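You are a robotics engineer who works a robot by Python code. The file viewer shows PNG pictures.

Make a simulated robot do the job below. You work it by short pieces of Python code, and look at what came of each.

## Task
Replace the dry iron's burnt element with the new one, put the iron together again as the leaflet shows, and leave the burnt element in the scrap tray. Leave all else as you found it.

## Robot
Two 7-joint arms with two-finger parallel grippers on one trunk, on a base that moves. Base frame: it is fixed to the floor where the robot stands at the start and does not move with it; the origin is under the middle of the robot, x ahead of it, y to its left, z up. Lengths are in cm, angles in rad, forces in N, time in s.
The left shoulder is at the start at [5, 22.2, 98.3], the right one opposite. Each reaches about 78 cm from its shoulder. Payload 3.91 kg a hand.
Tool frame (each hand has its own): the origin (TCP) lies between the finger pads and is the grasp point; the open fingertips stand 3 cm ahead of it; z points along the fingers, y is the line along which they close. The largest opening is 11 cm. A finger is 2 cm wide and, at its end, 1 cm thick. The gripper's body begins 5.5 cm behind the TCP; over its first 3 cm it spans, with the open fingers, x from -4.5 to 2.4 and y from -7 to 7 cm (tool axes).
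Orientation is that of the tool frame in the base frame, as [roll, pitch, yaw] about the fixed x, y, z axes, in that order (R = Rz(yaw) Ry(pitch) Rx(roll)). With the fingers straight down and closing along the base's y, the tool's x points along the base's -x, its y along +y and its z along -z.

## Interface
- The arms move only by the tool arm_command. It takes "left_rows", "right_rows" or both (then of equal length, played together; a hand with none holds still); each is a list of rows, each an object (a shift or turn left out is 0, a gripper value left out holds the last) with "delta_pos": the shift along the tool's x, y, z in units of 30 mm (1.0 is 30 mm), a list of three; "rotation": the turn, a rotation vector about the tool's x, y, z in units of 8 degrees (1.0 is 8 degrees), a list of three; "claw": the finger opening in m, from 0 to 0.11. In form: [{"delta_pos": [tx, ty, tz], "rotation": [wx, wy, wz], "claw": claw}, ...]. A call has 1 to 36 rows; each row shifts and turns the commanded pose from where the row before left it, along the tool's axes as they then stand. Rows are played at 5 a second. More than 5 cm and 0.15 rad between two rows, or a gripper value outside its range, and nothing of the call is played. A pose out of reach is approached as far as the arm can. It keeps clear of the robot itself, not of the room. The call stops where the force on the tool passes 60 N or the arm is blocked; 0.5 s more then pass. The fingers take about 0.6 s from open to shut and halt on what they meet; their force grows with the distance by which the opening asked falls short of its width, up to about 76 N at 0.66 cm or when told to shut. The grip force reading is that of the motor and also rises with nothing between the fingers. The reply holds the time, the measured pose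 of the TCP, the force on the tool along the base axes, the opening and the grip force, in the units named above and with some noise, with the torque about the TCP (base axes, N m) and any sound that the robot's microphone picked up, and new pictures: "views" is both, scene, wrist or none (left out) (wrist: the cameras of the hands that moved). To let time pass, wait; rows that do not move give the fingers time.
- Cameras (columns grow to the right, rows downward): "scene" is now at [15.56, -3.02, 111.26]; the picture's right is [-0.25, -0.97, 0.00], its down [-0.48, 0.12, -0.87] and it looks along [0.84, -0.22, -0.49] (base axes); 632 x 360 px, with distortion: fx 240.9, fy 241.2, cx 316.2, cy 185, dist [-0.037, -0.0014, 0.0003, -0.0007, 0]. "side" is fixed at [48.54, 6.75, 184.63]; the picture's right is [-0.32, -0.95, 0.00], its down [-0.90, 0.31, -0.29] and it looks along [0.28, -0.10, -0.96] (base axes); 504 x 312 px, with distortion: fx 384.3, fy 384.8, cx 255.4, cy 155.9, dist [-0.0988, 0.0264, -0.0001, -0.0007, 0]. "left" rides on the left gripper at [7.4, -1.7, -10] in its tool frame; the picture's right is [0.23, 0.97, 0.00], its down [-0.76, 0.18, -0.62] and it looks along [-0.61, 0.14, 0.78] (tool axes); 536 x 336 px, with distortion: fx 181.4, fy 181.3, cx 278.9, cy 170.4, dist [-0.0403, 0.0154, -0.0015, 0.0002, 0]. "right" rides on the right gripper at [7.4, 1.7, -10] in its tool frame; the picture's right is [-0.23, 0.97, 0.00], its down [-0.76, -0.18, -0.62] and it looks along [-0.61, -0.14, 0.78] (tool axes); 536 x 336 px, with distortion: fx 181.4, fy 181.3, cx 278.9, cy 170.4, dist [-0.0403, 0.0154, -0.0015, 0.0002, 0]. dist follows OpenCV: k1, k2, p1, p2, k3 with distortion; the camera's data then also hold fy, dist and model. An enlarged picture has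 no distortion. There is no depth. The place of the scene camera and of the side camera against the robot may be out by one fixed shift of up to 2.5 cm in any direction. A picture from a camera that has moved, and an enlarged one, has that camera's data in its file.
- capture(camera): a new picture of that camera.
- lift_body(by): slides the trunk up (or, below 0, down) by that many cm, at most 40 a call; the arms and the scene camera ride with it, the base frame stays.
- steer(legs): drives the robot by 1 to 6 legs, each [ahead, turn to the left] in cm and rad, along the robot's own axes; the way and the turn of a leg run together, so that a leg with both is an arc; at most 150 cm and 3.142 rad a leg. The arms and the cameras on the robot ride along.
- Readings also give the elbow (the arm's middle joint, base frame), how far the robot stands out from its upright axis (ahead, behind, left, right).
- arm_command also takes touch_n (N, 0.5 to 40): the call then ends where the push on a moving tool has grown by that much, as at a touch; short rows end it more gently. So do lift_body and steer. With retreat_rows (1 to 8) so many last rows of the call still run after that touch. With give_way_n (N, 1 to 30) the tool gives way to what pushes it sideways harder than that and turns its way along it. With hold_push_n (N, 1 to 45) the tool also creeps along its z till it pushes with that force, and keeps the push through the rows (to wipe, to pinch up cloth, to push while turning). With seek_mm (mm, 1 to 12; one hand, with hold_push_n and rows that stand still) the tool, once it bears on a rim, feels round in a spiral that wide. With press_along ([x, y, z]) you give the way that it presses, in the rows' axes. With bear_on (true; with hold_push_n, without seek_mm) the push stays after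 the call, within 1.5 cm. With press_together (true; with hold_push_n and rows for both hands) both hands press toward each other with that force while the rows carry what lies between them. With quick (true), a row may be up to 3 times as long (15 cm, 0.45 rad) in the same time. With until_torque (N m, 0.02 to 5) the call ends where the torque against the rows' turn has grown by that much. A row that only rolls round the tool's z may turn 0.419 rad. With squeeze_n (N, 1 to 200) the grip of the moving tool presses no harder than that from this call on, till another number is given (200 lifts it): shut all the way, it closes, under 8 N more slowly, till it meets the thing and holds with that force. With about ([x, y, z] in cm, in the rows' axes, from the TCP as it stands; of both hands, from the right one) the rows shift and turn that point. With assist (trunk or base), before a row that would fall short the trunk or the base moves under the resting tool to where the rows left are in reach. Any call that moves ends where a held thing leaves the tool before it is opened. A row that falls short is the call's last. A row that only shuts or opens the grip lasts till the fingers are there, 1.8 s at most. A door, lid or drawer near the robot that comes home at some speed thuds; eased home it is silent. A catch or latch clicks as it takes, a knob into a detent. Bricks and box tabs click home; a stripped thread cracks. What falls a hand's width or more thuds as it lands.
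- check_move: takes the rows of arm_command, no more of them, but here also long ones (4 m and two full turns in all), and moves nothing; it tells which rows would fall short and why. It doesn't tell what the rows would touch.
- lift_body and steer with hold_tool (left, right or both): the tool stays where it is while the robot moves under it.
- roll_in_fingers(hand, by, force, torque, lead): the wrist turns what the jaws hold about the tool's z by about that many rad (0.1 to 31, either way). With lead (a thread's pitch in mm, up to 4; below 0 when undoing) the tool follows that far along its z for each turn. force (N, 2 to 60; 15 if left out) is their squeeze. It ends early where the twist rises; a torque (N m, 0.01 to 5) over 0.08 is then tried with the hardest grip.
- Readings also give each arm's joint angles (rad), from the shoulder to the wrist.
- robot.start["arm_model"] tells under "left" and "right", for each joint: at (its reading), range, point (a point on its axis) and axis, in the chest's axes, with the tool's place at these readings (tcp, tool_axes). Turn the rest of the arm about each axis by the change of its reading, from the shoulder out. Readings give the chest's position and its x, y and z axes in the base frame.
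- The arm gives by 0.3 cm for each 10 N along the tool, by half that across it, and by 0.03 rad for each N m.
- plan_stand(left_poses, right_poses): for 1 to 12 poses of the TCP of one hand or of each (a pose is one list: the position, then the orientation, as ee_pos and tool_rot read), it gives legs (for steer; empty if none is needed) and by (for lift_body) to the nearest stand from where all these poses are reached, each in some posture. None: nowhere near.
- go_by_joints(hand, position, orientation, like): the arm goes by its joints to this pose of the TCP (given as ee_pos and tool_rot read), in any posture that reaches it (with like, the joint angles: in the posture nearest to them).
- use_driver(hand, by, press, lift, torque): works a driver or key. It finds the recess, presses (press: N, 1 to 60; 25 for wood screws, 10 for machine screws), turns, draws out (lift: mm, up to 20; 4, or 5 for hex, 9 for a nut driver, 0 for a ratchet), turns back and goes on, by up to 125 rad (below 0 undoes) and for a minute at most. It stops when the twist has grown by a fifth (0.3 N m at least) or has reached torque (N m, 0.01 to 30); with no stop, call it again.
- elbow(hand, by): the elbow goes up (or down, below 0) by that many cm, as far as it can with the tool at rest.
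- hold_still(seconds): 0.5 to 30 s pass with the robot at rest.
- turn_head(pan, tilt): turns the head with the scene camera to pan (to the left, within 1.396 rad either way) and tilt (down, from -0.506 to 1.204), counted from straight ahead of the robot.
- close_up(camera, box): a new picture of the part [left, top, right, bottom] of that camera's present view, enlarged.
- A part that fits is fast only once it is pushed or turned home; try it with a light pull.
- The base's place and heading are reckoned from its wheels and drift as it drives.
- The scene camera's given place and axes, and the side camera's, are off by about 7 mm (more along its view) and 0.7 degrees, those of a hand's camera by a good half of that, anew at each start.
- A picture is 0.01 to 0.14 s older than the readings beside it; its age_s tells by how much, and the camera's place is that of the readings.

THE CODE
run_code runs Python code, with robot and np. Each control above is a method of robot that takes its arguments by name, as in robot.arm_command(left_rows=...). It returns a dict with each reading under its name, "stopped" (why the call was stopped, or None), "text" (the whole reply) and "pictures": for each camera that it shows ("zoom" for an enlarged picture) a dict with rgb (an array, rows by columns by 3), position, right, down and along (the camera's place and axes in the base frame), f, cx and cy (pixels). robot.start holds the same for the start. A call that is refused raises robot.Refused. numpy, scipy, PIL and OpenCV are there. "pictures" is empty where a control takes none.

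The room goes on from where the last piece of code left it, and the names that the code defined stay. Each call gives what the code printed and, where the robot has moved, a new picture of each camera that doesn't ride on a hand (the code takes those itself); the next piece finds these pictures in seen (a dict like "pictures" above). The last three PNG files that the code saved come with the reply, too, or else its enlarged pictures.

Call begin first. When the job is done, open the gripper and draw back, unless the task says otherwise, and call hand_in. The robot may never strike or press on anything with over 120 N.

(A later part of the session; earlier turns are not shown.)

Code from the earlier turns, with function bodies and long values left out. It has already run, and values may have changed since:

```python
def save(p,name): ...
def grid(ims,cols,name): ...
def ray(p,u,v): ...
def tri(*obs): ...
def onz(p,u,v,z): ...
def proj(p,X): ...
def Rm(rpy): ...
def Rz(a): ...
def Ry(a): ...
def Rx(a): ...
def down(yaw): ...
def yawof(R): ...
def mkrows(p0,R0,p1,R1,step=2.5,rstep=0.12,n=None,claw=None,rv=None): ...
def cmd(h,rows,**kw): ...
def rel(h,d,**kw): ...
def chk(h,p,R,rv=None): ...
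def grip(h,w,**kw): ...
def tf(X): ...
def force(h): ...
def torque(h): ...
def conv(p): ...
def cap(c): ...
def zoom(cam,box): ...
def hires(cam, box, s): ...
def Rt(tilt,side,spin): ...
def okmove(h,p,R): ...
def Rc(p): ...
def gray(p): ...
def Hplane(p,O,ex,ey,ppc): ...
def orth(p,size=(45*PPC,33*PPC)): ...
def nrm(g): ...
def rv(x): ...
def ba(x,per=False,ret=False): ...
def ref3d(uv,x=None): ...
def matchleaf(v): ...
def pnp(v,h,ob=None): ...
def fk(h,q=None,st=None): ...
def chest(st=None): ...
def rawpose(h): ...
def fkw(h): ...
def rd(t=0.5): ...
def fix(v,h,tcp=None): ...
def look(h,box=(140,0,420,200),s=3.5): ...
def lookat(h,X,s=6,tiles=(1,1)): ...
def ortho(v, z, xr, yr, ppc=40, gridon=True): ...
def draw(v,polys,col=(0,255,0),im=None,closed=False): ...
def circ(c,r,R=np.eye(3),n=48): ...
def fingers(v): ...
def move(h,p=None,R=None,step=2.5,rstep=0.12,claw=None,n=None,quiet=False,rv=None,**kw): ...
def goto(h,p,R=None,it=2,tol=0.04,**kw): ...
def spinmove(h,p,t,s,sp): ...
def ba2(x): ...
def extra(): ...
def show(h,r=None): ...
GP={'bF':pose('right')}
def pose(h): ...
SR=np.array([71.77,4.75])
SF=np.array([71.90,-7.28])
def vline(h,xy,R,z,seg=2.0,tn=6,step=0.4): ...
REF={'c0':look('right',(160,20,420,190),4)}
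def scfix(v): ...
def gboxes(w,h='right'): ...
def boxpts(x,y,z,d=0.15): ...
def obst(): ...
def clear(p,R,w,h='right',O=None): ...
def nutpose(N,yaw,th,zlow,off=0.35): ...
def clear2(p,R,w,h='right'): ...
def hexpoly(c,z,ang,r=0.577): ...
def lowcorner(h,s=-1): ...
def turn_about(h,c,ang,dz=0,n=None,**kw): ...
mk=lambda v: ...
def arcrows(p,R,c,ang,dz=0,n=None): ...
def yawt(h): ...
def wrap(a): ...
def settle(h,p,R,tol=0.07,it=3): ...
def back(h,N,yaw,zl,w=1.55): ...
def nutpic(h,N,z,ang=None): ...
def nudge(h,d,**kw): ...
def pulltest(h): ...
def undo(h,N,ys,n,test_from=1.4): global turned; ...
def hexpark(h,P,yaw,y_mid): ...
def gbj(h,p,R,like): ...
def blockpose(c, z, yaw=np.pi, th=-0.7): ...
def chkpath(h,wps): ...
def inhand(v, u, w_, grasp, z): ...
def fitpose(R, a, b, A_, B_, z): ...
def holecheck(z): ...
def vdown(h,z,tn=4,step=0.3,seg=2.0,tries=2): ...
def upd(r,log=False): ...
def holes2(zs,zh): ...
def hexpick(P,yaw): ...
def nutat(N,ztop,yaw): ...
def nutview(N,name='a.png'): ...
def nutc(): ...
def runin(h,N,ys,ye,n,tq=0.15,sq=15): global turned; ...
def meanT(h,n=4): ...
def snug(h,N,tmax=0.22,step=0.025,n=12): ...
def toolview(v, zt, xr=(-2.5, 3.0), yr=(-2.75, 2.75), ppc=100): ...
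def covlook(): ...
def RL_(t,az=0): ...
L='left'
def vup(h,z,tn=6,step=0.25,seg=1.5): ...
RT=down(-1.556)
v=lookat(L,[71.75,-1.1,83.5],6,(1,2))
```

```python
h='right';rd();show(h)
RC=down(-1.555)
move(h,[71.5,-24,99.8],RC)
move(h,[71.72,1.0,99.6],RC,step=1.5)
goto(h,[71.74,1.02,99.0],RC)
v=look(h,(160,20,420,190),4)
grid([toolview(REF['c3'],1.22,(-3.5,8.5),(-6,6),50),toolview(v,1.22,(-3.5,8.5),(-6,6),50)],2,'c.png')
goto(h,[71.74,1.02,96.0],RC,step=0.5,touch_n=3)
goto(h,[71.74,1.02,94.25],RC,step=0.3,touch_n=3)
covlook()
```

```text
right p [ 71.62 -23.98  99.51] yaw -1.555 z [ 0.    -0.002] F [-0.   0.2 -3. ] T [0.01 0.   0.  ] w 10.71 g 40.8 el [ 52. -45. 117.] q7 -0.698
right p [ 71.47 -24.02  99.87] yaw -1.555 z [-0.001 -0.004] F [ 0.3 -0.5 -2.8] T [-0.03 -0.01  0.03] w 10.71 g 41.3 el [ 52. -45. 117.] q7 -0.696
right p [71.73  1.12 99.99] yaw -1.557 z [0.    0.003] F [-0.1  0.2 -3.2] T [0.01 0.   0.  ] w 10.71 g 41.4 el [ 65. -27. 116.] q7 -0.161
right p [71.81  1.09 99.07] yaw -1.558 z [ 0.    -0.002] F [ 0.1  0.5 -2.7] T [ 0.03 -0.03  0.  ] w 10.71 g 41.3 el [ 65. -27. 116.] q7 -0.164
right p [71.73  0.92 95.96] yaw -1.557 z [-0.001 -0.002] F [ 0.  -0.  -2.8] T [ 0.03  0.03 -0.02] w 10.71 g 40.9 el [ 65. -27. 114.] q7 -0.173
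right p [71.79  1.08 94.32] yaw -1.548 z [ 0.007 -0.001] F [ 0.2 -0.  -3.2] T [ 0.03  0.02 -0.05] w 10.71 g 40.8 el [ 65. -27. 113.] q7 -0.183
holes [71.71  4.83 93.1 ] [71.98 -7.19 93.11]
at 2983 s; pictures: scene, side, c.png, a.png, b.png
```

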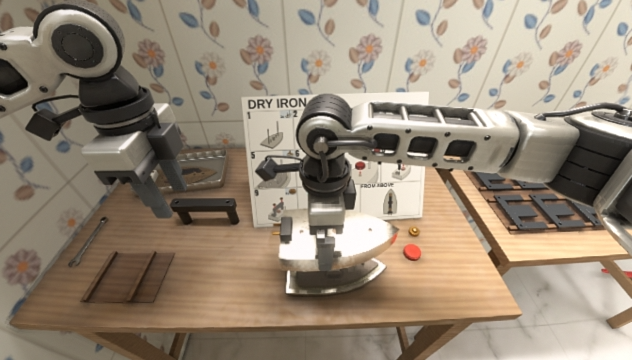

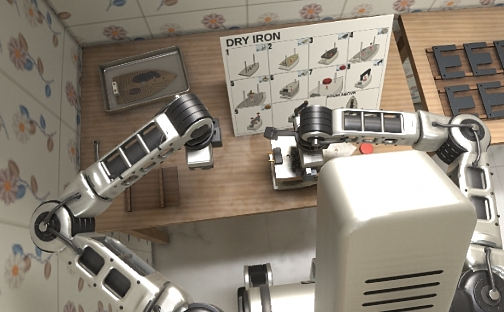

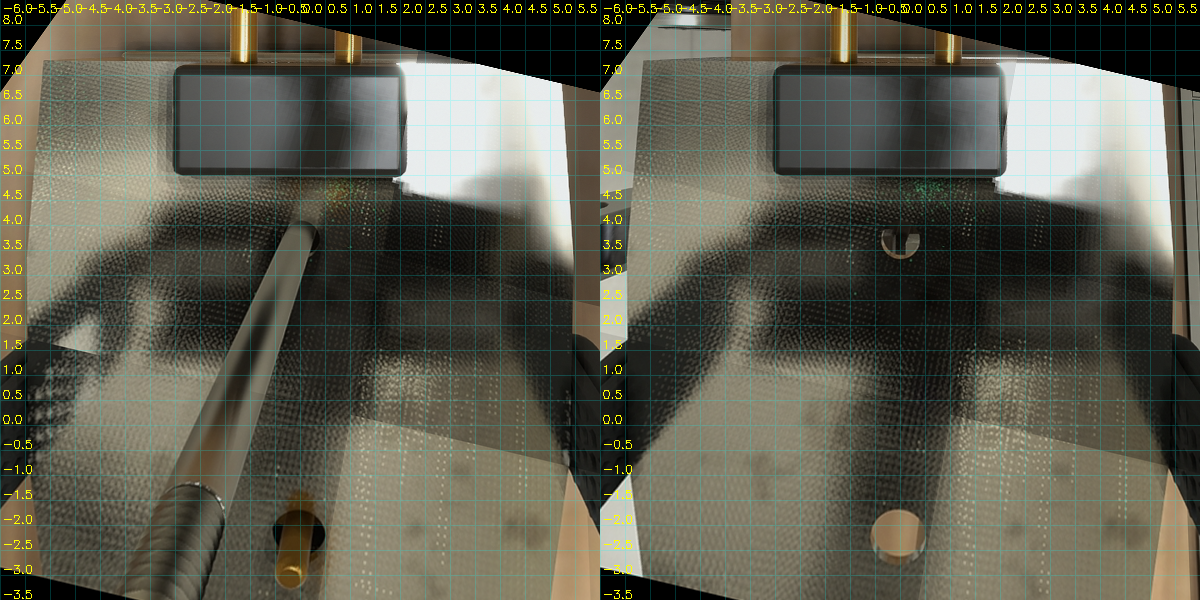

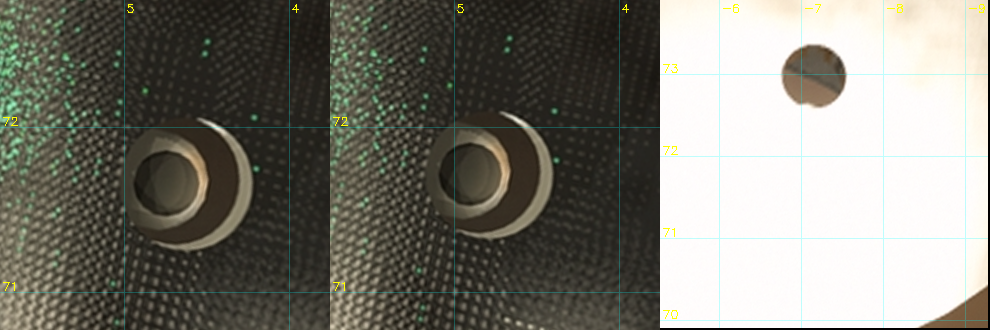

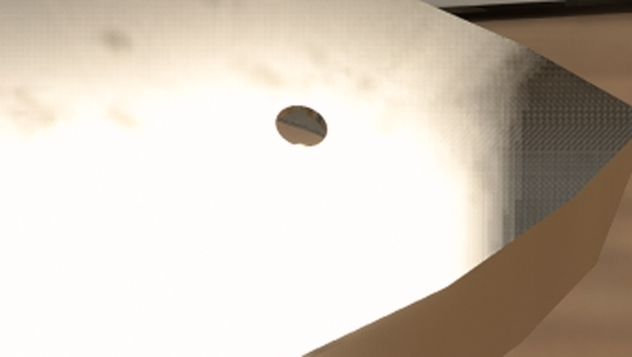

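```python
move(h,[71.71,1.03,94.2],down(-1.556),quiet=True);rd();show(h)
covlook()
```

```text
right p [71.72  0.95 94.2 ] yaw -1.558 z [-0.002  0.   ] F [ 0.1 -0.1 -3.1] T [ 0.02  0.01 -0.01] w 10.71 g 41.1 el [ 65. -27. 113.] q7 -0.178
holes [71.67  4.7  92.98] [71.82 -7.31 92.98]
at 2984 s; pictures: scene, side, a.png, b.png
```

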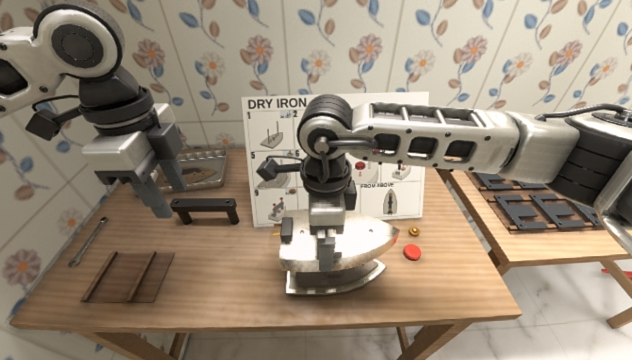

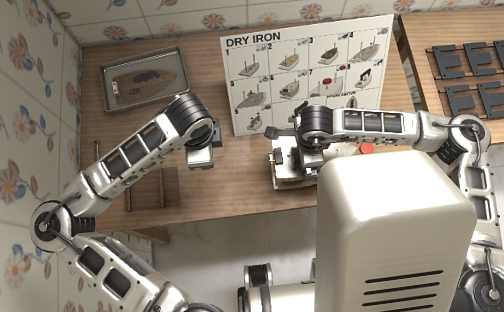

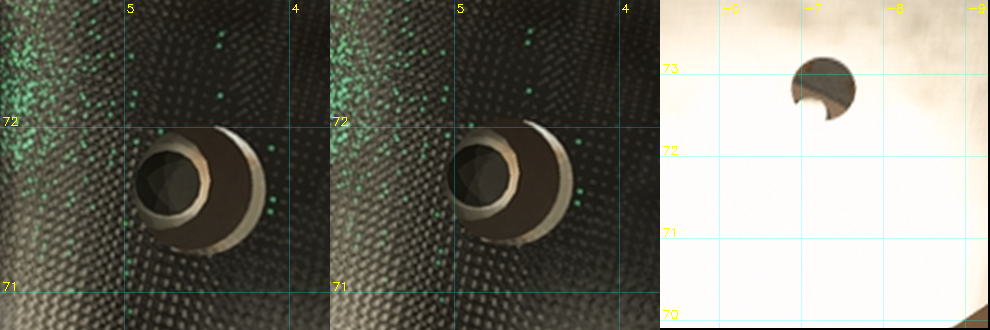

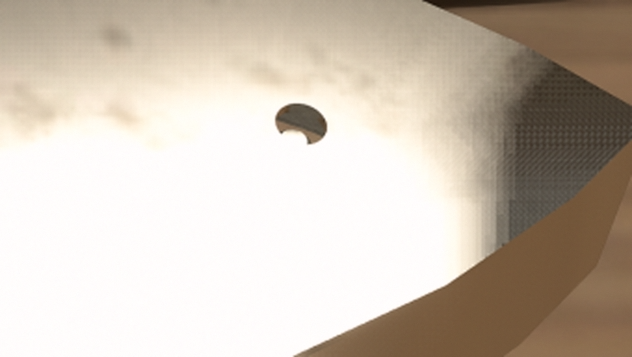

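```python
nudge(h,[-0.01,0.05,-0.25],touch_n=3);show(h)
ok=vdown(h,93.1,tn=3,step=0.12,seg=0.6,tries=1)
if ok: ok=vdown(h,87.2,tn=4,step=0.25,seg=1.5,tries=1)
va=lookat(h,[71.75,-1.1,85.6],6)
save(va,'a.png')
```

```text
right p [71.69  1.02 94.  ] yaw -1.557 z [-0.003 -0.002] F [ 0.  -0.3 -2.9] T [ 0.05 -0.01  0.01] w 10.71 g 40.7 el [ 65. -27. 113.] q7 -0.178
right p [71.69  1.11 93.45] yaw -1.556 z [-0.002 -0.   ] F [-0.  -0.3 -3. ] T [-0.   -0.03 -0.01] w 10.71 g 40.9 el [ 65. -27. 113.] q7 -0.18
right p [71.74  1.09 93.02] yaw -1.556 z [-0.003  0.   ] F [-0.1 -0.6 -2.7] T [0. 0. 0.] w 10.71 g 40.9 el [ 65. -27. 113.] q7 -0.183
right p [71.8   1.08 91.46] yaw -1.558 z [-0.003 -0.002] F [-0.2 -0.  -2.5] T [0.03 0.02 0.02] w 10.71 g 40.8 el [ 65. -27. 112.] q7 -0.188
right p [71.76  1.08 90.06] yaw -1.557 z [-0.002 -0.002] F [-0.5 -0.2 -3. ] T [ 0.02  0.   -0.02] w 10.71 g 41.1 el [ 65. -27. 111.] q7 -0.194
right p [71.76  1.08 88.57] yaw -1.558 z [-0.001 -0.001] F [-0.3  0.1 -3.1] T [0.05 0.02 0.  ] w 10.71 g 40.5 el [ 64. -27. 111.] q7 -0.199
right p [71.72  1.1  87.16] yaw -1.557 z [-0.002 -0.001] F [-0.3 -0.3 -2.8] T [-0.03  0.01  0.  ] w 10.71 g 40.4 el [ 64. -26. 110.] q7 -0.206
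at 2997 s; pictures: scene, side, a.png
```

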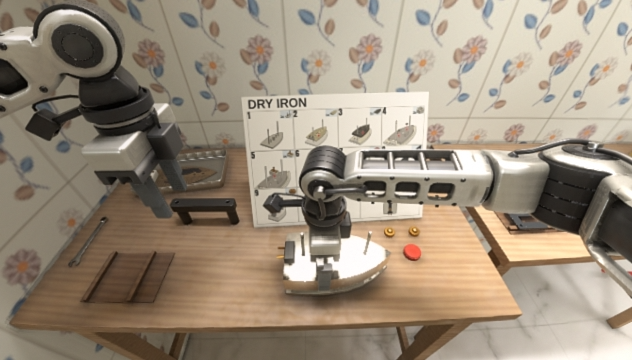

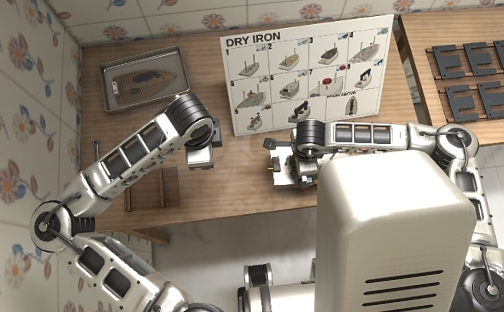

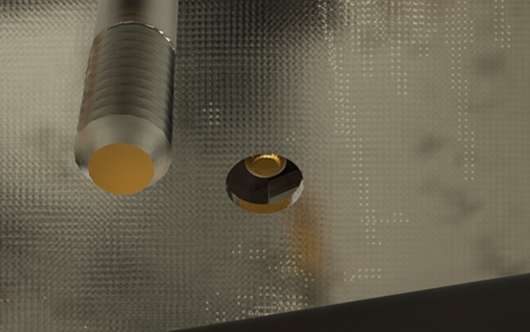

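```python
ok=vdown(h,85.4,tn=4,step=0.12,seg=0.6,tries=1)
assert pose(h)[0][2]<85.85
nudge(h,[0,0,-0.15]);show(h)
nudge(h,[0,0,-0.12]);show(h)
nudge(h,[0,0,0.15]);show(h)
grip(h,11);rd();show(h)
p,R=pose(h)
r=cmd(h,mkrows(np.zeros(3),R,np.array([0,0,0.12]),R,step=0.2));rd();show(h)
r=cmd(h,mkrows(np.zeros(3),R,np.array([0.0,-2.3,0]),R,step=0.25),touch_n=2);rd();show(h)
move(h,[71.76,-1.28,88.5],down(-np.pi/2),step=0.3,touch_n=2)
goto(h,[71.76,-1.15,90.0],down(-np.pi/2),step=0.5,claw=5.0)
va=lookat(h,[71.75,-1.1,85],6)
goto(h,[71.76,-1.15,98.3],down(-np.pi/2),step=1.0)
vb=lookat(h,[71.75,-1.1,85],6)
grid([ortho(v,z,(70.5,73),(-2.4,0.1),130) for v in (va,vb) for z in (84.55,85.4)],4,'a.png')
save(zoom('scene',[270,205,400,305]),'c.png')
```

```text
right p [71.74  1.03 86.58] yaw -1.558 z [-0.003 -0.002] F [-0.1 -0.1 -3.1] T [0.04 0.01 0.  ] w 10.71 g 40.5 el [ 64. -27. 109.] q7 -0.209
right p [71.66  1.09 85.89] yaw -1.559 z [-0.004 -0.001] F [-0.1  0.2 -3. ] T [-0.    0.02 -0.01] w 10.71 g 41.3 el [ 64. -27. 109.] q7 -0.211
right p [71.7   1.13 85.67] yaw -1.559 z [-0.001 -0.004] F [-0.1 -0.2 -2.8] T [ 0.04 -0.   -0.01] w 10.71 g 41.3 el [ 64. -26. 109.] q7 -0.209
stopped
right p [71.7   1.16 85.63] yaw -1.556 z [ 0.001 -0.005] F [-0.6 -0.8  2.1] T [-0.07  0.02  0.04] w 10.71 g 41.1 el [ 64. -26. 109.] q7 -0.211
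right p [71.7   1.16 85.63] yaw -1.556 z [ 0.001 -0.005] F [-0.1 -0.5  2.3] T [-0.02  0.02 -0.03] w 10.71 g 41.0 el [ 64. -26. 109.] q7 -0.211
right p [71.74  1.12 85.62] yaw -1.557 z [ 0.001 -0.005] F [-0.2  0.   0.6] T [-0.05 -0.05 -0.01] w 10.71 g 40.8 el [ 64. -26. 109.] q7 -0.211
right p [71.74  1.1  85.57] yaw -1.558 z [0.002 0.005] F [-0.2  0.2 -0.1] T [0.   0.   0.01] w 10.99 g 0.1 el [ 64. -27. 109.] q7 -0.213
right p [71.74  1.09 85.56] yaw -1.558 z [0.002 0.005] F [ 0.2 -0.2  0.2] T [0.01 0.   0.  ] w 10.99 g 0.0 el [ 64. -27. 109.] q7 -0.213
right p [71.73  1.07 85.66] yaw -1.558 z [0.001 0.006] F [-0.  -0.3 -0.2] T [-0.01  0.03  0.  ] w 10.99 g 0.1 el [ 64. -26. 109.] q7 -0.213
right p [71.77 -1.12 85.66] yaw -1.558 z [0.001 0.005] F [ 0.1 -0.3  0.1] T [-0.01  0.01  0.05] w 10.99 g 0.0 el [ 63. -29. 109.] q7 -0.234
right p [71.71 -1.38 88.48] yaw -1.566 z [ 0.001 -0.003] F [0.  0.  0.2] T [ 0.01 -0.02 -0.01] w 10.99 g 0.1 el [ 64. -29. 111.] q7 -0.211
right p [71.8  -1.28 90.05] yaw -1.566 z [0.002 0.001] F [-0.1 -0.3  0. ] T [-0.03 -0.01  0.02] w 5.03 g 0.0 el [ 64. -29. 112.] q7 -0.208
right p [71.79 -1.21 98.29] yaw -1.569 z [-0.003 -0.004] F [-0.1 -0.3 -0.2] T [-0.03  0.01  0.  ] w 5.03 g 0.1 el [ 64. -29. 115.] q7 -0.18
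at 3022 s; pictures: scene, side, a.png, c.png
```

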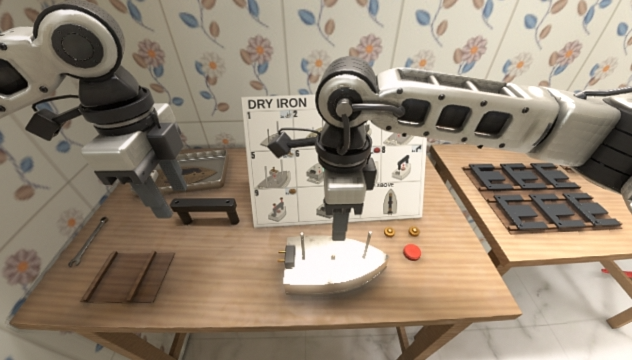

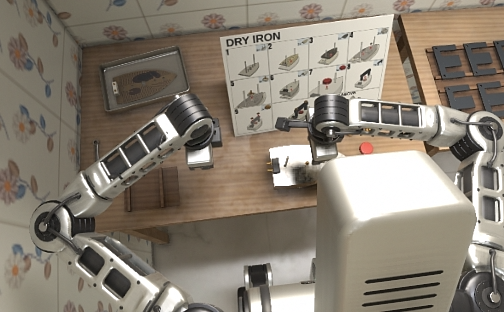

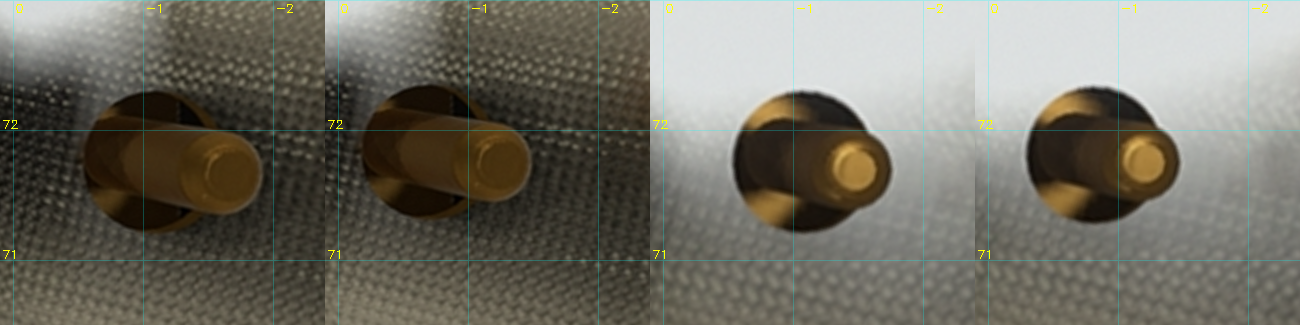

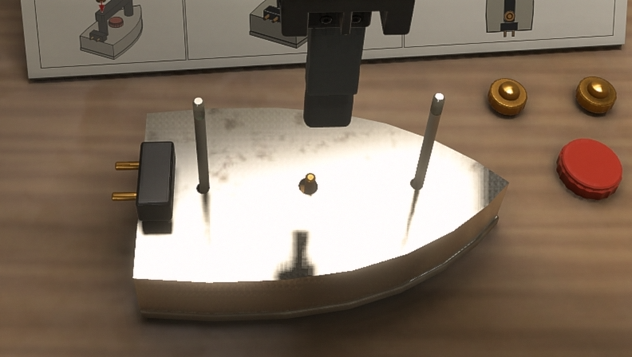

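```python
kp=GP['k3'][0]
move(h,[kp[0],kp[1],98.3],down(-np.pi/2),quiet=True)
goto(h,[kp[0],kp[1],92],down(0.0),it=0)
goto(h,[kp[0]+0.05,kp[1],86],down(0.0),step=1,it=1)
goto(h,[kp[0]+0.05,kp[1],83.25],down(0.0),step=0.3,touch_n=3)
grip(h,0,squeeze_n=20); rd(); show(h)
GP['k4']=pose(h)
v=lookat(h,[kp[0],-19,81.2],6,(1,1)); REF['k4']=v
grid([toolview(REF['k2'],GP['k2'][0][2]-81.25,(-2.5,2.5),(-2.5,2.5),120),toolview(v,GP['k4'][0][2]-81.25,(-2.5,2.5),(-2.5,2.5),120)],2,'a.png')
```

```text
right p [ 75.1  -18.97  92.25] yaw -0.001 z [ 0.002 -0.004] F [-0.5 -0.5 -0.1] T [-0.    0.02  0.01] w 5.03 g 0.0 el [ 57. -41. 114.] q7 -2.194
right p [ 75.2  -19.    86.05] yaw 0.000 z [0.002 0.003] F [-0.2  0.1  0. ] T [ 0.   -0.01 -0.02] w 5.03 g 0.1 el [ 57. -40. 112.] q7 -2.217
right p [ 75.08 -18.98  83.18] yaw -0.002 z [0.001 0.004] F [ 0.2 -0.3  0.2] T [ 0.05 -0.02  0.01] w 5.03 g 0.1 el [ 57. -40. 110.] q7 -2.222
right p [ 75.02 -18.97  83.11] yaw -0.002 z [-0.001  0.004] F [-0.  -0.   0.1] T [-0.03  0.03 -0.01] w 3.72 g 12.9 el [ 57. -40. 110.] q7 -2.222
right p [ 75.08 -18.98  83.18] yaw -0.002 z [0.001 0.004] F [-0.2 -0.2  0.1] T [ 0.01 -0.02  0.  ] w 3.72 g 13.5 el [ 57. -40. 110.] q7 -2.222
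at 3038 s; pictures: scene, side, a.png
```

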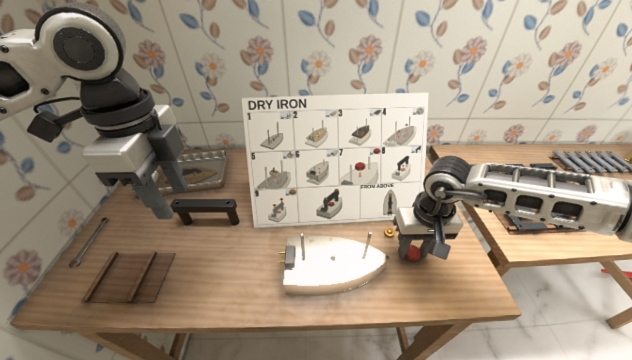

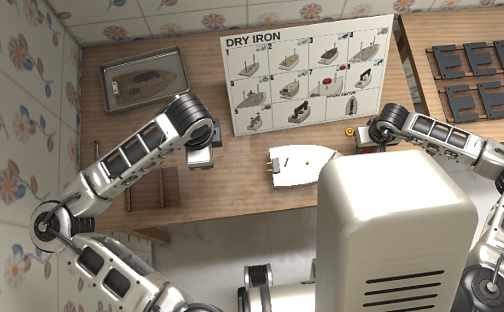

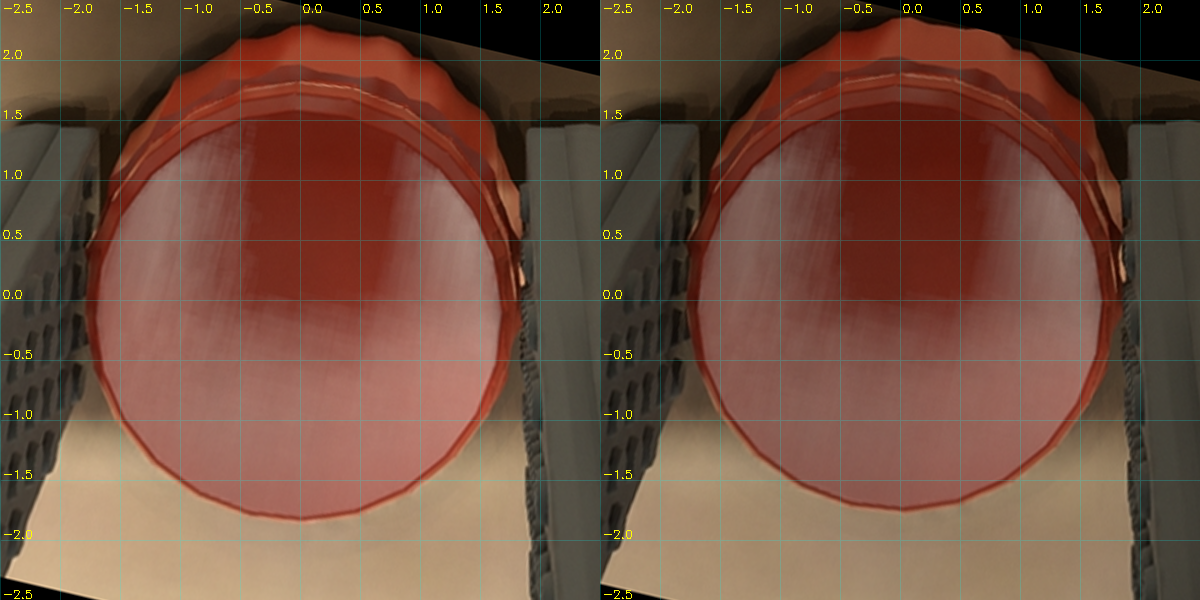

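```python
rel(h,[0,0,1.5],step=0.4); rel(h,[0,0,13.5])
move(h,[75.2,-19,98.3],down(-np.pi/2),quiet=True)
goto(h,[71.76,-1.2,98.3],down(-np.pi/2),it=0)
goto(h,[71.76,-1.2,92.0],down(-np.pi/2),step=0.8,touch_n=4,it=1)
goto(h,[71.76,-1.2,89.1],down(-np.pi/2),step=0.4,touch_n=3)
print(settle(h,np.array([71.76,-1.2,89.1]),down(-np.pi/2),0.06))
for k in range(6):
    d=pose(h)[0][2]-88.38
    if d<0.07: break
    r=nudge(h,[0,0,-min(max(d,0.11),0.2)],touch_n=2);show(h)
    if r['stopped'] or force(h)[2]>1.2: break
save(zoom('scene',[295,230,375,285]),'c.png')
```

```text
right p [ 75.04 -18.95  84.74] yaw -0.003 z [0.002 0.004] F [ 0.5 -0.5 -0.3] T [-0.03 -0.01 -0.01] w 3.72 g 13.6 el [ 57. -40. 111.] q7 -2.213
right p [ 74.91 -18.92  98.31] yaw -0.001 z [0.002 0.004] F [-0.7  0.4 -0.2] T [0.04 0.01 0.02] w 3.72 g 13.7 el [ 57. -41. 117.] q7 -2.182
right p [71.77 -1.23 98.25] yaw -1.574 z [ 0.002 -0.001] F [-0.1  0.1 -0.4] T [-0.03 -0.01  0.  ] w 3.72 g 13.5 el [ 65. -29. 115.] q7 -0.176
right p [71.86 -1.17 92.02] yaw -1.566 z [-0.007  0.   ] F [ 0.1 -0.  -0.1] T [ 0.   -0.02 -0.03] w 3.72 g 13.9 el [ 64. -29. 112.] q7 -0.206
right p [71.87 -1.2  89.04] yaw -1.566 z [0.001 0.008] F [-0.3 -0.3 -0.8] T [-0.03 -0.01  0.02] w 3.72 g 13.5 el [ 64. -29. 111.] q7 -0.213
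[-0.032  0.025  0.042]
right p [71.86 -1.21 88.86] yaw -1.574 z [ 0.001 -0.003] F [ 0.3 -0.1 -0.1] T [0.   0.   0.01] w 3.72 g 13.9 el [ 64. -29. 111.] q7 -0.201
right p [71.88 -1.22 88.8 ] yaw -1.574 z [ 0.001 -0.002] F [ 0.1  0.2 -0.3] T [0.01 0.01 0.01] w 3.72 g 13.4 el [ 64. -29. 111.] q7 -0.202
right p [71.79 -1.17 88.73] yaw -1.572 z [-0.001 -0.002] F [ 0.2 -0.1  0.3] T [0.   0.03 0.  ] w 3.72 g 13.6 el [ 64. -29. 111.] q7 -0.202
at 3062 s; pictures: scene, side, c.png
```

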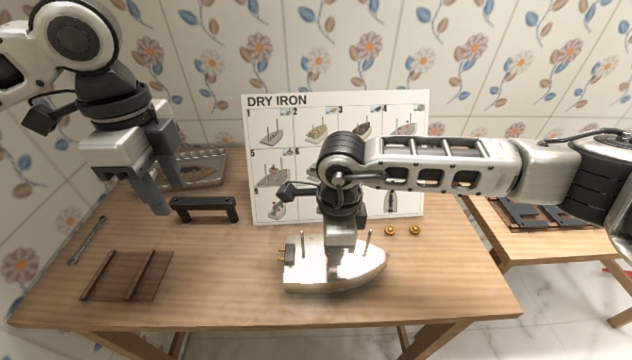

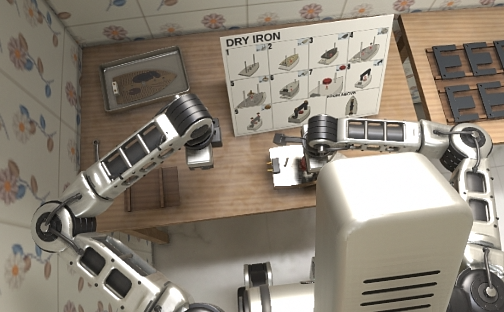

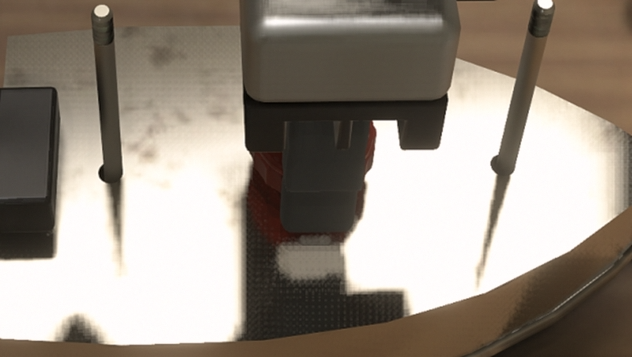

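```python
print(r['stopped'])
nudge(h,[-0.07,0.0,0.13]);show(h)
for k in range(6):
    d=pose(h)[0][2]-88.38
    if d<0.07: break
    r=nudge(h,[0,0,-min(max(d,0.11),0.16)],touch_n=2);show(h)
    if r['stopped'] or force(h)[2]>1.2: print(r['stopped']);break
```

```text
stopped in row 2 (right hand): the force on the tool changed by as much as was asked; the commanded pose now lies on the row's line, as far along as the tool got
right p [71.7  -1.16 88.85] yaw -1.572 z [-0.001 -0.002] F [-0.7  0.2 -0.5] T [ 0.   -0.01  0.01] w 3.72 g 13.5 el [ 64. -29. 111.] q7 -0.199
right p [71.75 -1.14 88.71] yaw -1.573 z [ 0.001 -0.001] F [-0.   0.4  0.3] T [ 0.04 -0.04  0.  ] w 3.72 g 13.6 el [ 64. -29. 111.] q7 -0.199
stopped in row 2 (right hand): the force on the tool changed by as much as was asked; the commanded pose now lies on the row's line, as far along as the tool got
at 3065 s; pictures: scene, side
```

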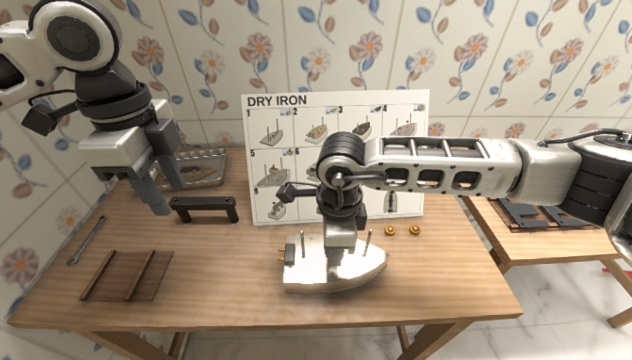

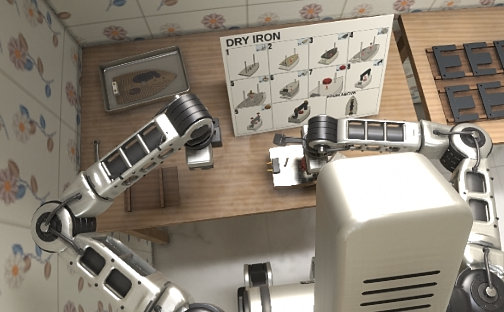

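```python
nudge(h,[0,0,-0.11]);rd(2);show(h)
v=lookat(h,[71.75,-1.2,86.7],6,(1,1))
grid([toolview(REF['k4'],GP['k4'][0][2]-81.25,(-2.5,2.5),(-2.5,2.5),120),toolview(v,GP['k4'][0][2]-81.25,(-2.5,2.5),(-2.5,2.5),120)],2,'a.png')
```

```text
right p [71.74 -1.17 88.65] yaw -1.573 z [0.001 0.002] F [0.1 2.4 2.4] T [ 0.09 -0.01 -0.02] w 3.72 g 13.5 el [ 64. -29. 111.] q7 -0.201
at 3068 s; pictures: scene, side, a.png
```

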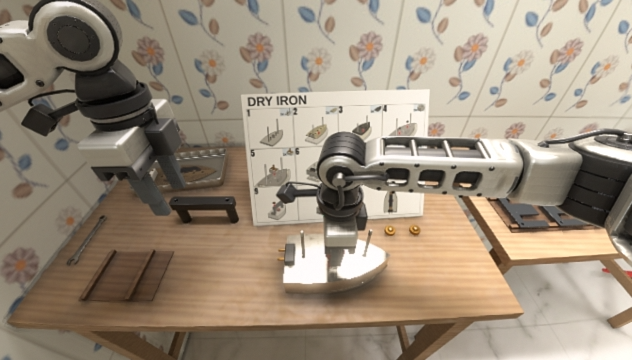

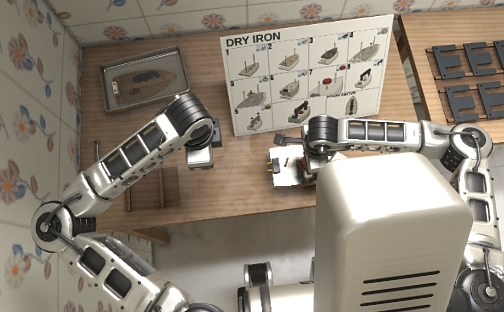

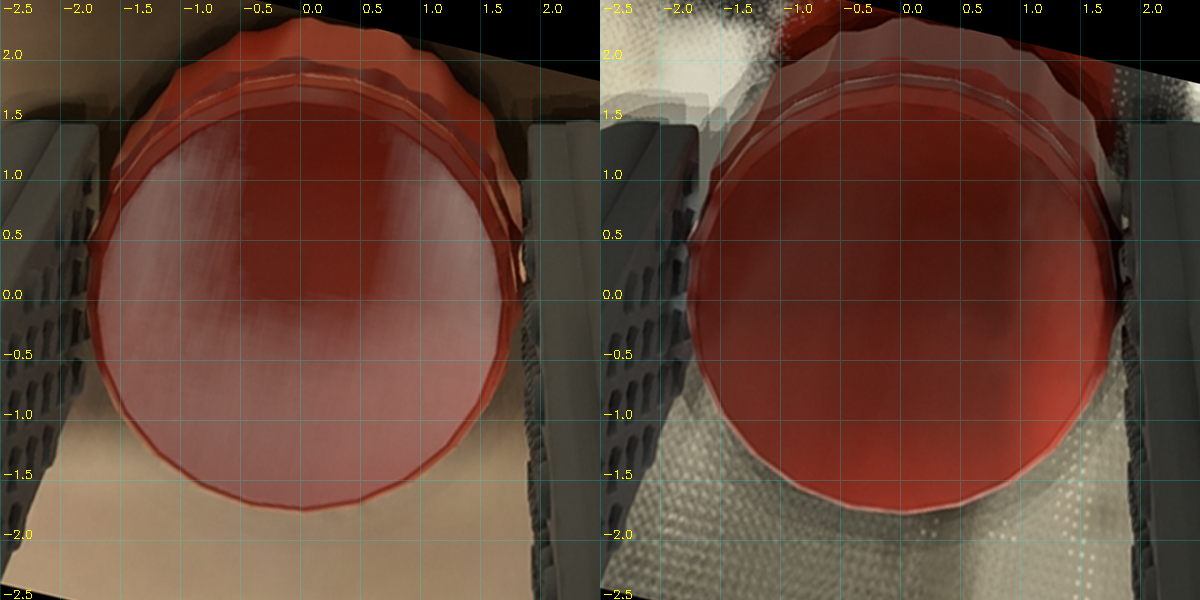

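```python
nudge(h,[0,0.11,0.03]);rd(1);show(h)
for k in range(4):
    d=pose(h)[0][2]-88.4
    if d<0.07: break
    r=nudge(h,[0,0,-0.11],touch_n=2);show(h)
    if r['stopped'] or force(h)[2]>1.2: print(r['stopped']);break
```

```text
right p [71.74 -0.97 88.69] yaw -1.573 z [ 0.    -0.001] F [ 0.1 -0.2 -0.1] T [-0.01  0.02  0.02] w 3.72 g 13.7 el [ 64. -29. 110.] q7 -0.197
right p [71.73 -0.97 88.69] yaw -1.573 z [ 0.    -0.001] F [-0.5 -0.5 -0. ] T [-0.    0.02 -0.02] w 3.72 g 13.6 el [ 64. -29. 110.] q7 -0.197
stopped in row 1 (right hand): the force on the tool changed by as much as was asked; the commanded pose now lies on the row's line, as far along as the tool got
at 3072 s; pictures: scene, side
```

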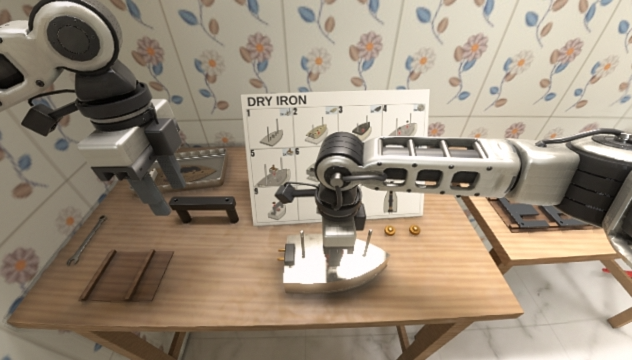

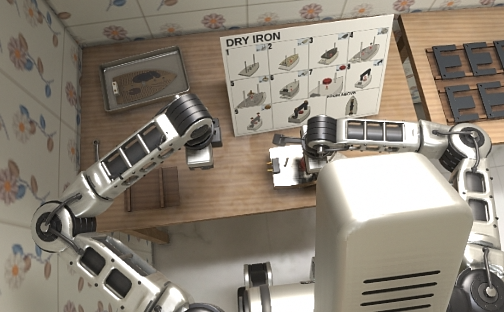

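```python
nudge(h,[0,0,-0.11]);rd(2);show(h)
```

```text
right p [71.68 -1.03 88.53] yaw -1.573 z [-0.001 -0.003] F [-0.2 -0.5 -0.3] T [-0.02  0.03  0.03] w 3.72 g 13.2 el [ 64. -29. 110.] q7 -0.197
at 3075 s; pictures: scene, side
```

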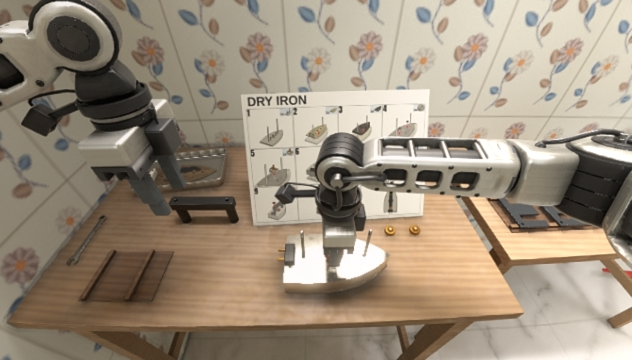

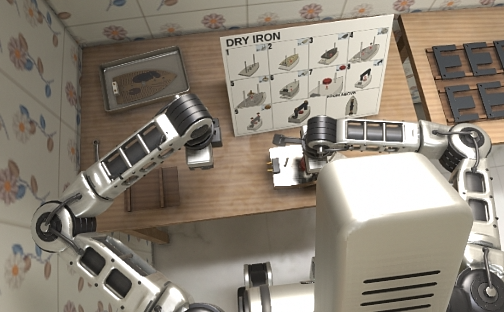

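```python
nudge(h,[0,0,-0.11]);rd(1);show(h)
grip(h,4.4);rd(1);show(h)
v=lookat(h,[71.75,-1.2,86.2],6,(1,1))
grid([ortho(v,z,(69.5,74),(-3.4,1.1),100) for z in (85.95,86.4)],2,'a.png')
save(zoom('scene',[295,230,375,285]),'c.png')
```

```text
right p [71.72 -1.04 88.43] yaw -1.571 z [ 0.001 -0.002] F [-0.1 -0.1  0.1] T [-0.    0.01  0.03] w 3.72 g 13.3 el [ 64. -29. 111.] q7 -0.199
right p [71.69 -1.03 88.43] yaw -1.568 z [-0.001 -0.002] F [-0.2  0.  -0.1] T [0.04 0.01 0.01] w 4.43 g 0.0 el [ 64. -29. 111.] q7 -0.202
right p [71.69 -1.03 88.43] yaw -1.568 z [-0.001 -0.002] F [-0.   0.3  0.3] T [ 0.    0.   -0.03] w 4.43 g 0.0 el [ 64. -29. 111.] q7 -0.202
at 3079 s; pictures: scene, side, a.png, c.png
```

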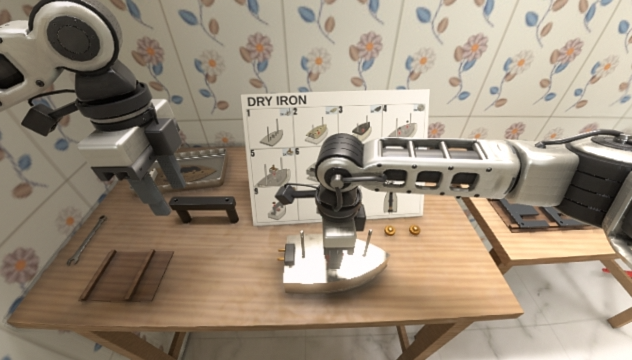

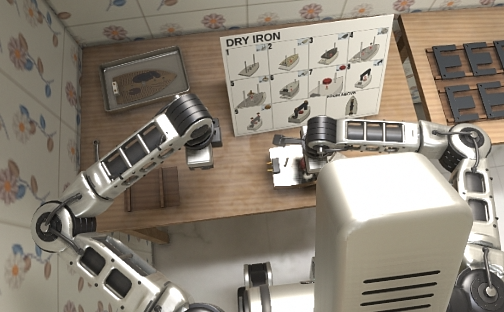

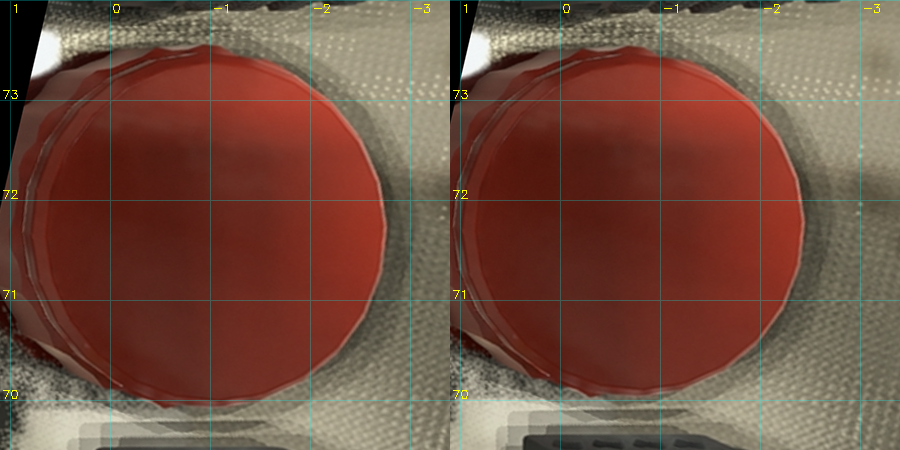

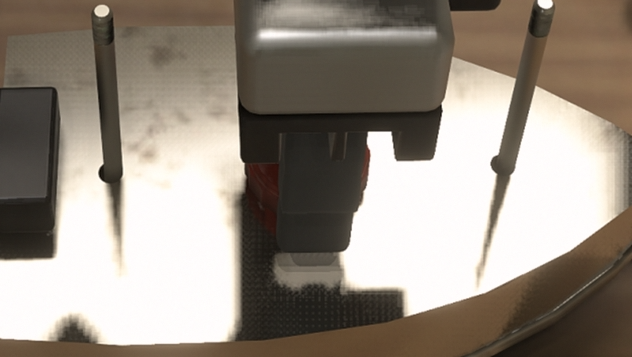

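```python
rel(h,[0,0,1.6],step=0.3,touch_n=2)
grip(h,0.3);rd();show(h)
goto(h,[71.73,-1.08,89.5],down(-np.pi/2),step=0.2,touch_n=2,it=1)
for k in range(12):
    r=nudge(h,[0,0,-0.12]);show(h)
    if force(h)[2]>8: break
```

```text
right p [71.72 -0.97 89.96] yaw -1.569 z [-0.    -0.002] F [-0.5 -0.1  0. ] T [-0.02 -0.   -0.01] w 4.43 g 0.0 el [ 65. -29. 111.] q7 -0.195
right p [71.73 -1.   90.  ] yaw -1.569 z [ 0.    -0.004] F [ 0.  -0.1  0.1] T [-0.02  0.02  0.03] w 0.18 g 0.0 el [ 65. -29. 111.] q7 -0.195
right p [71.73 -1.   90.  ] yaw -1.569 z [ 0.    -0.004] F [-0.1  0.2  0.2] T [ 0.03 -0.   -0.01] w 0.18 g 0.1 el [ 65. -29. 111.] q7 -0.195
right p [71.74 -1.17 89.53] yaw -1.574 z [0.    0.003] F [0.3 0.1 0.2] T [-0.05 -0.01 -0.01] w 0.18 g 0.0 el [ 64. -29. 111.] q7 -0.195
right p [71.74 -1.14 89.37] yaw -1.573 z [-0.001  0.004] F [-0.   0.1  0. ] T [-0.    0.01  0.03] w 0.18 g 0.1 el [ 64. -29. 111.] q7 -0.197
right p [71.77 -1.16 89.2 ] yaw -1.574 z [-0.     0.003] F [-0.  -0.1 -0.1] T [-0.02  0.03  0.01] w 0.18 g 0.1 el [ 64. -29. 111.] q7 -0.197
right p [71.79 -1.18 89.16] yaw -1.573 z [0.001 0.002] F [ 0.1 -0.1 -0.1] T [ 0.01  0.01 -0.01] w 0.18 g 0.2 el [ 64. -29. 111.] q7 -0.197
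right p [71.79 -1.16 89.09] yaw -1.575 z [0.001 0.004] F [ 0.1  0.2 -0.3] T [ 0.01 -0.01 -0.02] w 0.18 g 0.0 el [ 64. -29. 111.] q7 -0.197
right p [71.72 -1.13 88.9 ] yaw -1.573 z [-0.001  0.003] F [ 0.4  0.  -0.1] T [ 0.01 -0.01  0.02] w 0.18 g 0.1 el [ 64. -29. 111.] q7 -0.199
  >> ['heard: snap']
right p [71.73 -1.14 88.97] yaw -1.573 z [0.001 0.003] F [ 0.2 -0.3  3.3] T [-0.01  0.04  0.01] w 0.18 g 0.0 el [ 64. -29. 111.] q7 -0.199
right p [71.69 -1.2  88.94] yaw -1.573 z [0.003 0.005] F [1.3 0.2 6. ] T [-0.01 -0.06  0.02] w 0.18 g 0.0 el [ 64. -29. 111.] q7 -0.197
right p [71.7  -1.22 88.97] yaw -1.573 z [0.002 0.005] F [-0.9  0.5  8.4] T [ 0.02  0.01 -0.03] w 0.18 g 0.0 el [ 64. -29. 111.] q7 -0.201
at 3095 s; pictures: scene, side
```

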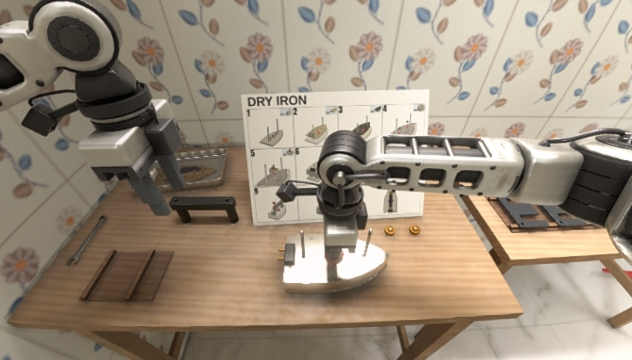

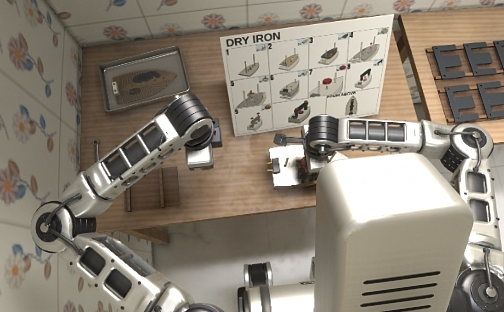

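```python
nudge(h,[0,0,0.6]);show(h)
goto(h,[71.76,-1.15,99],down(-np.pi/2),step=1.0,claw=3.6,it=1)
a=lookat(h,[*SR,92.6],6);b=lookat(h,[*SF,92.6],6)
grid([ortho(v,92.6,(S[0]-1,S[0]+1),(S[1]-1,S[1]+1),165) for v,S in((a,SR),(b,SF))],2,'a.png')
move(h,[76,-16,101],down(-np.pi/2),quiet=True)
goto(h,[79.4,-16,101],down(0),it=0)
hp=GP['h1'][0];Rh=down(-1.576)
okmove(L,[hp[0],hp[1],100],Rh)
goto(L,[hp[0],hp[1],100],Rh,claw=4.5,it=0)
goto(L,[hp[0],hp[1],93],Rh,step=1,touch_n=4,it=1)
v=look(L,(130,0,430,230),3)
save(ortho(v,87.15,(81.5,88.5),(20,37),65),'b.png');save(v,'c.png')
```

```text
right p [71.74 -1.19 89.12] yaw -1.572 z [-0.     0.002] F [-0.1 -0.  -0.5] T [-0.    0.01  0.02] w 0.18 g 0.0 el [ 64. -29. 111.] q7 -0.199
right p [71.77 -1.12 98.98] yaw -1.572 z [0.001 0.003] F [ 0.2 -0.3  0. ] T [-0.02  0.01  0.02] w 3.61 g 0.1 el [ 65. -29. 116.] q7 -0.171
right p [ 79.44 -16.02 100.85] yaw 0.005 z [ 0.    -0.001] F [ 0.  -0.  -0.2] T [-0.02  0.01 -0.01] w 3.61 g 0.0 el [ 61. -37. 117.] q7 -2.231
left p [ 85.03  28.51 100.03] yaw -1.574 z [-0.002  0.002] F [-0.  -0.1 -0.1] T [0.03 0.03 0.  ] w 4.56 g 0.1 el [ 61.  43. 116.] q7 -0.953
left p [84.94 28.46 93.03] yaw -1.574 z [-0.002  0.002] F [-0.  -0.2  0.1] T [-0.01  0.03 -0.02] w 4.56 g 0.1 el [ 60.  43. 113.] q7 -0.96
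at 3113 s; pictures: scene, side, a.png, b.png, c.png
```

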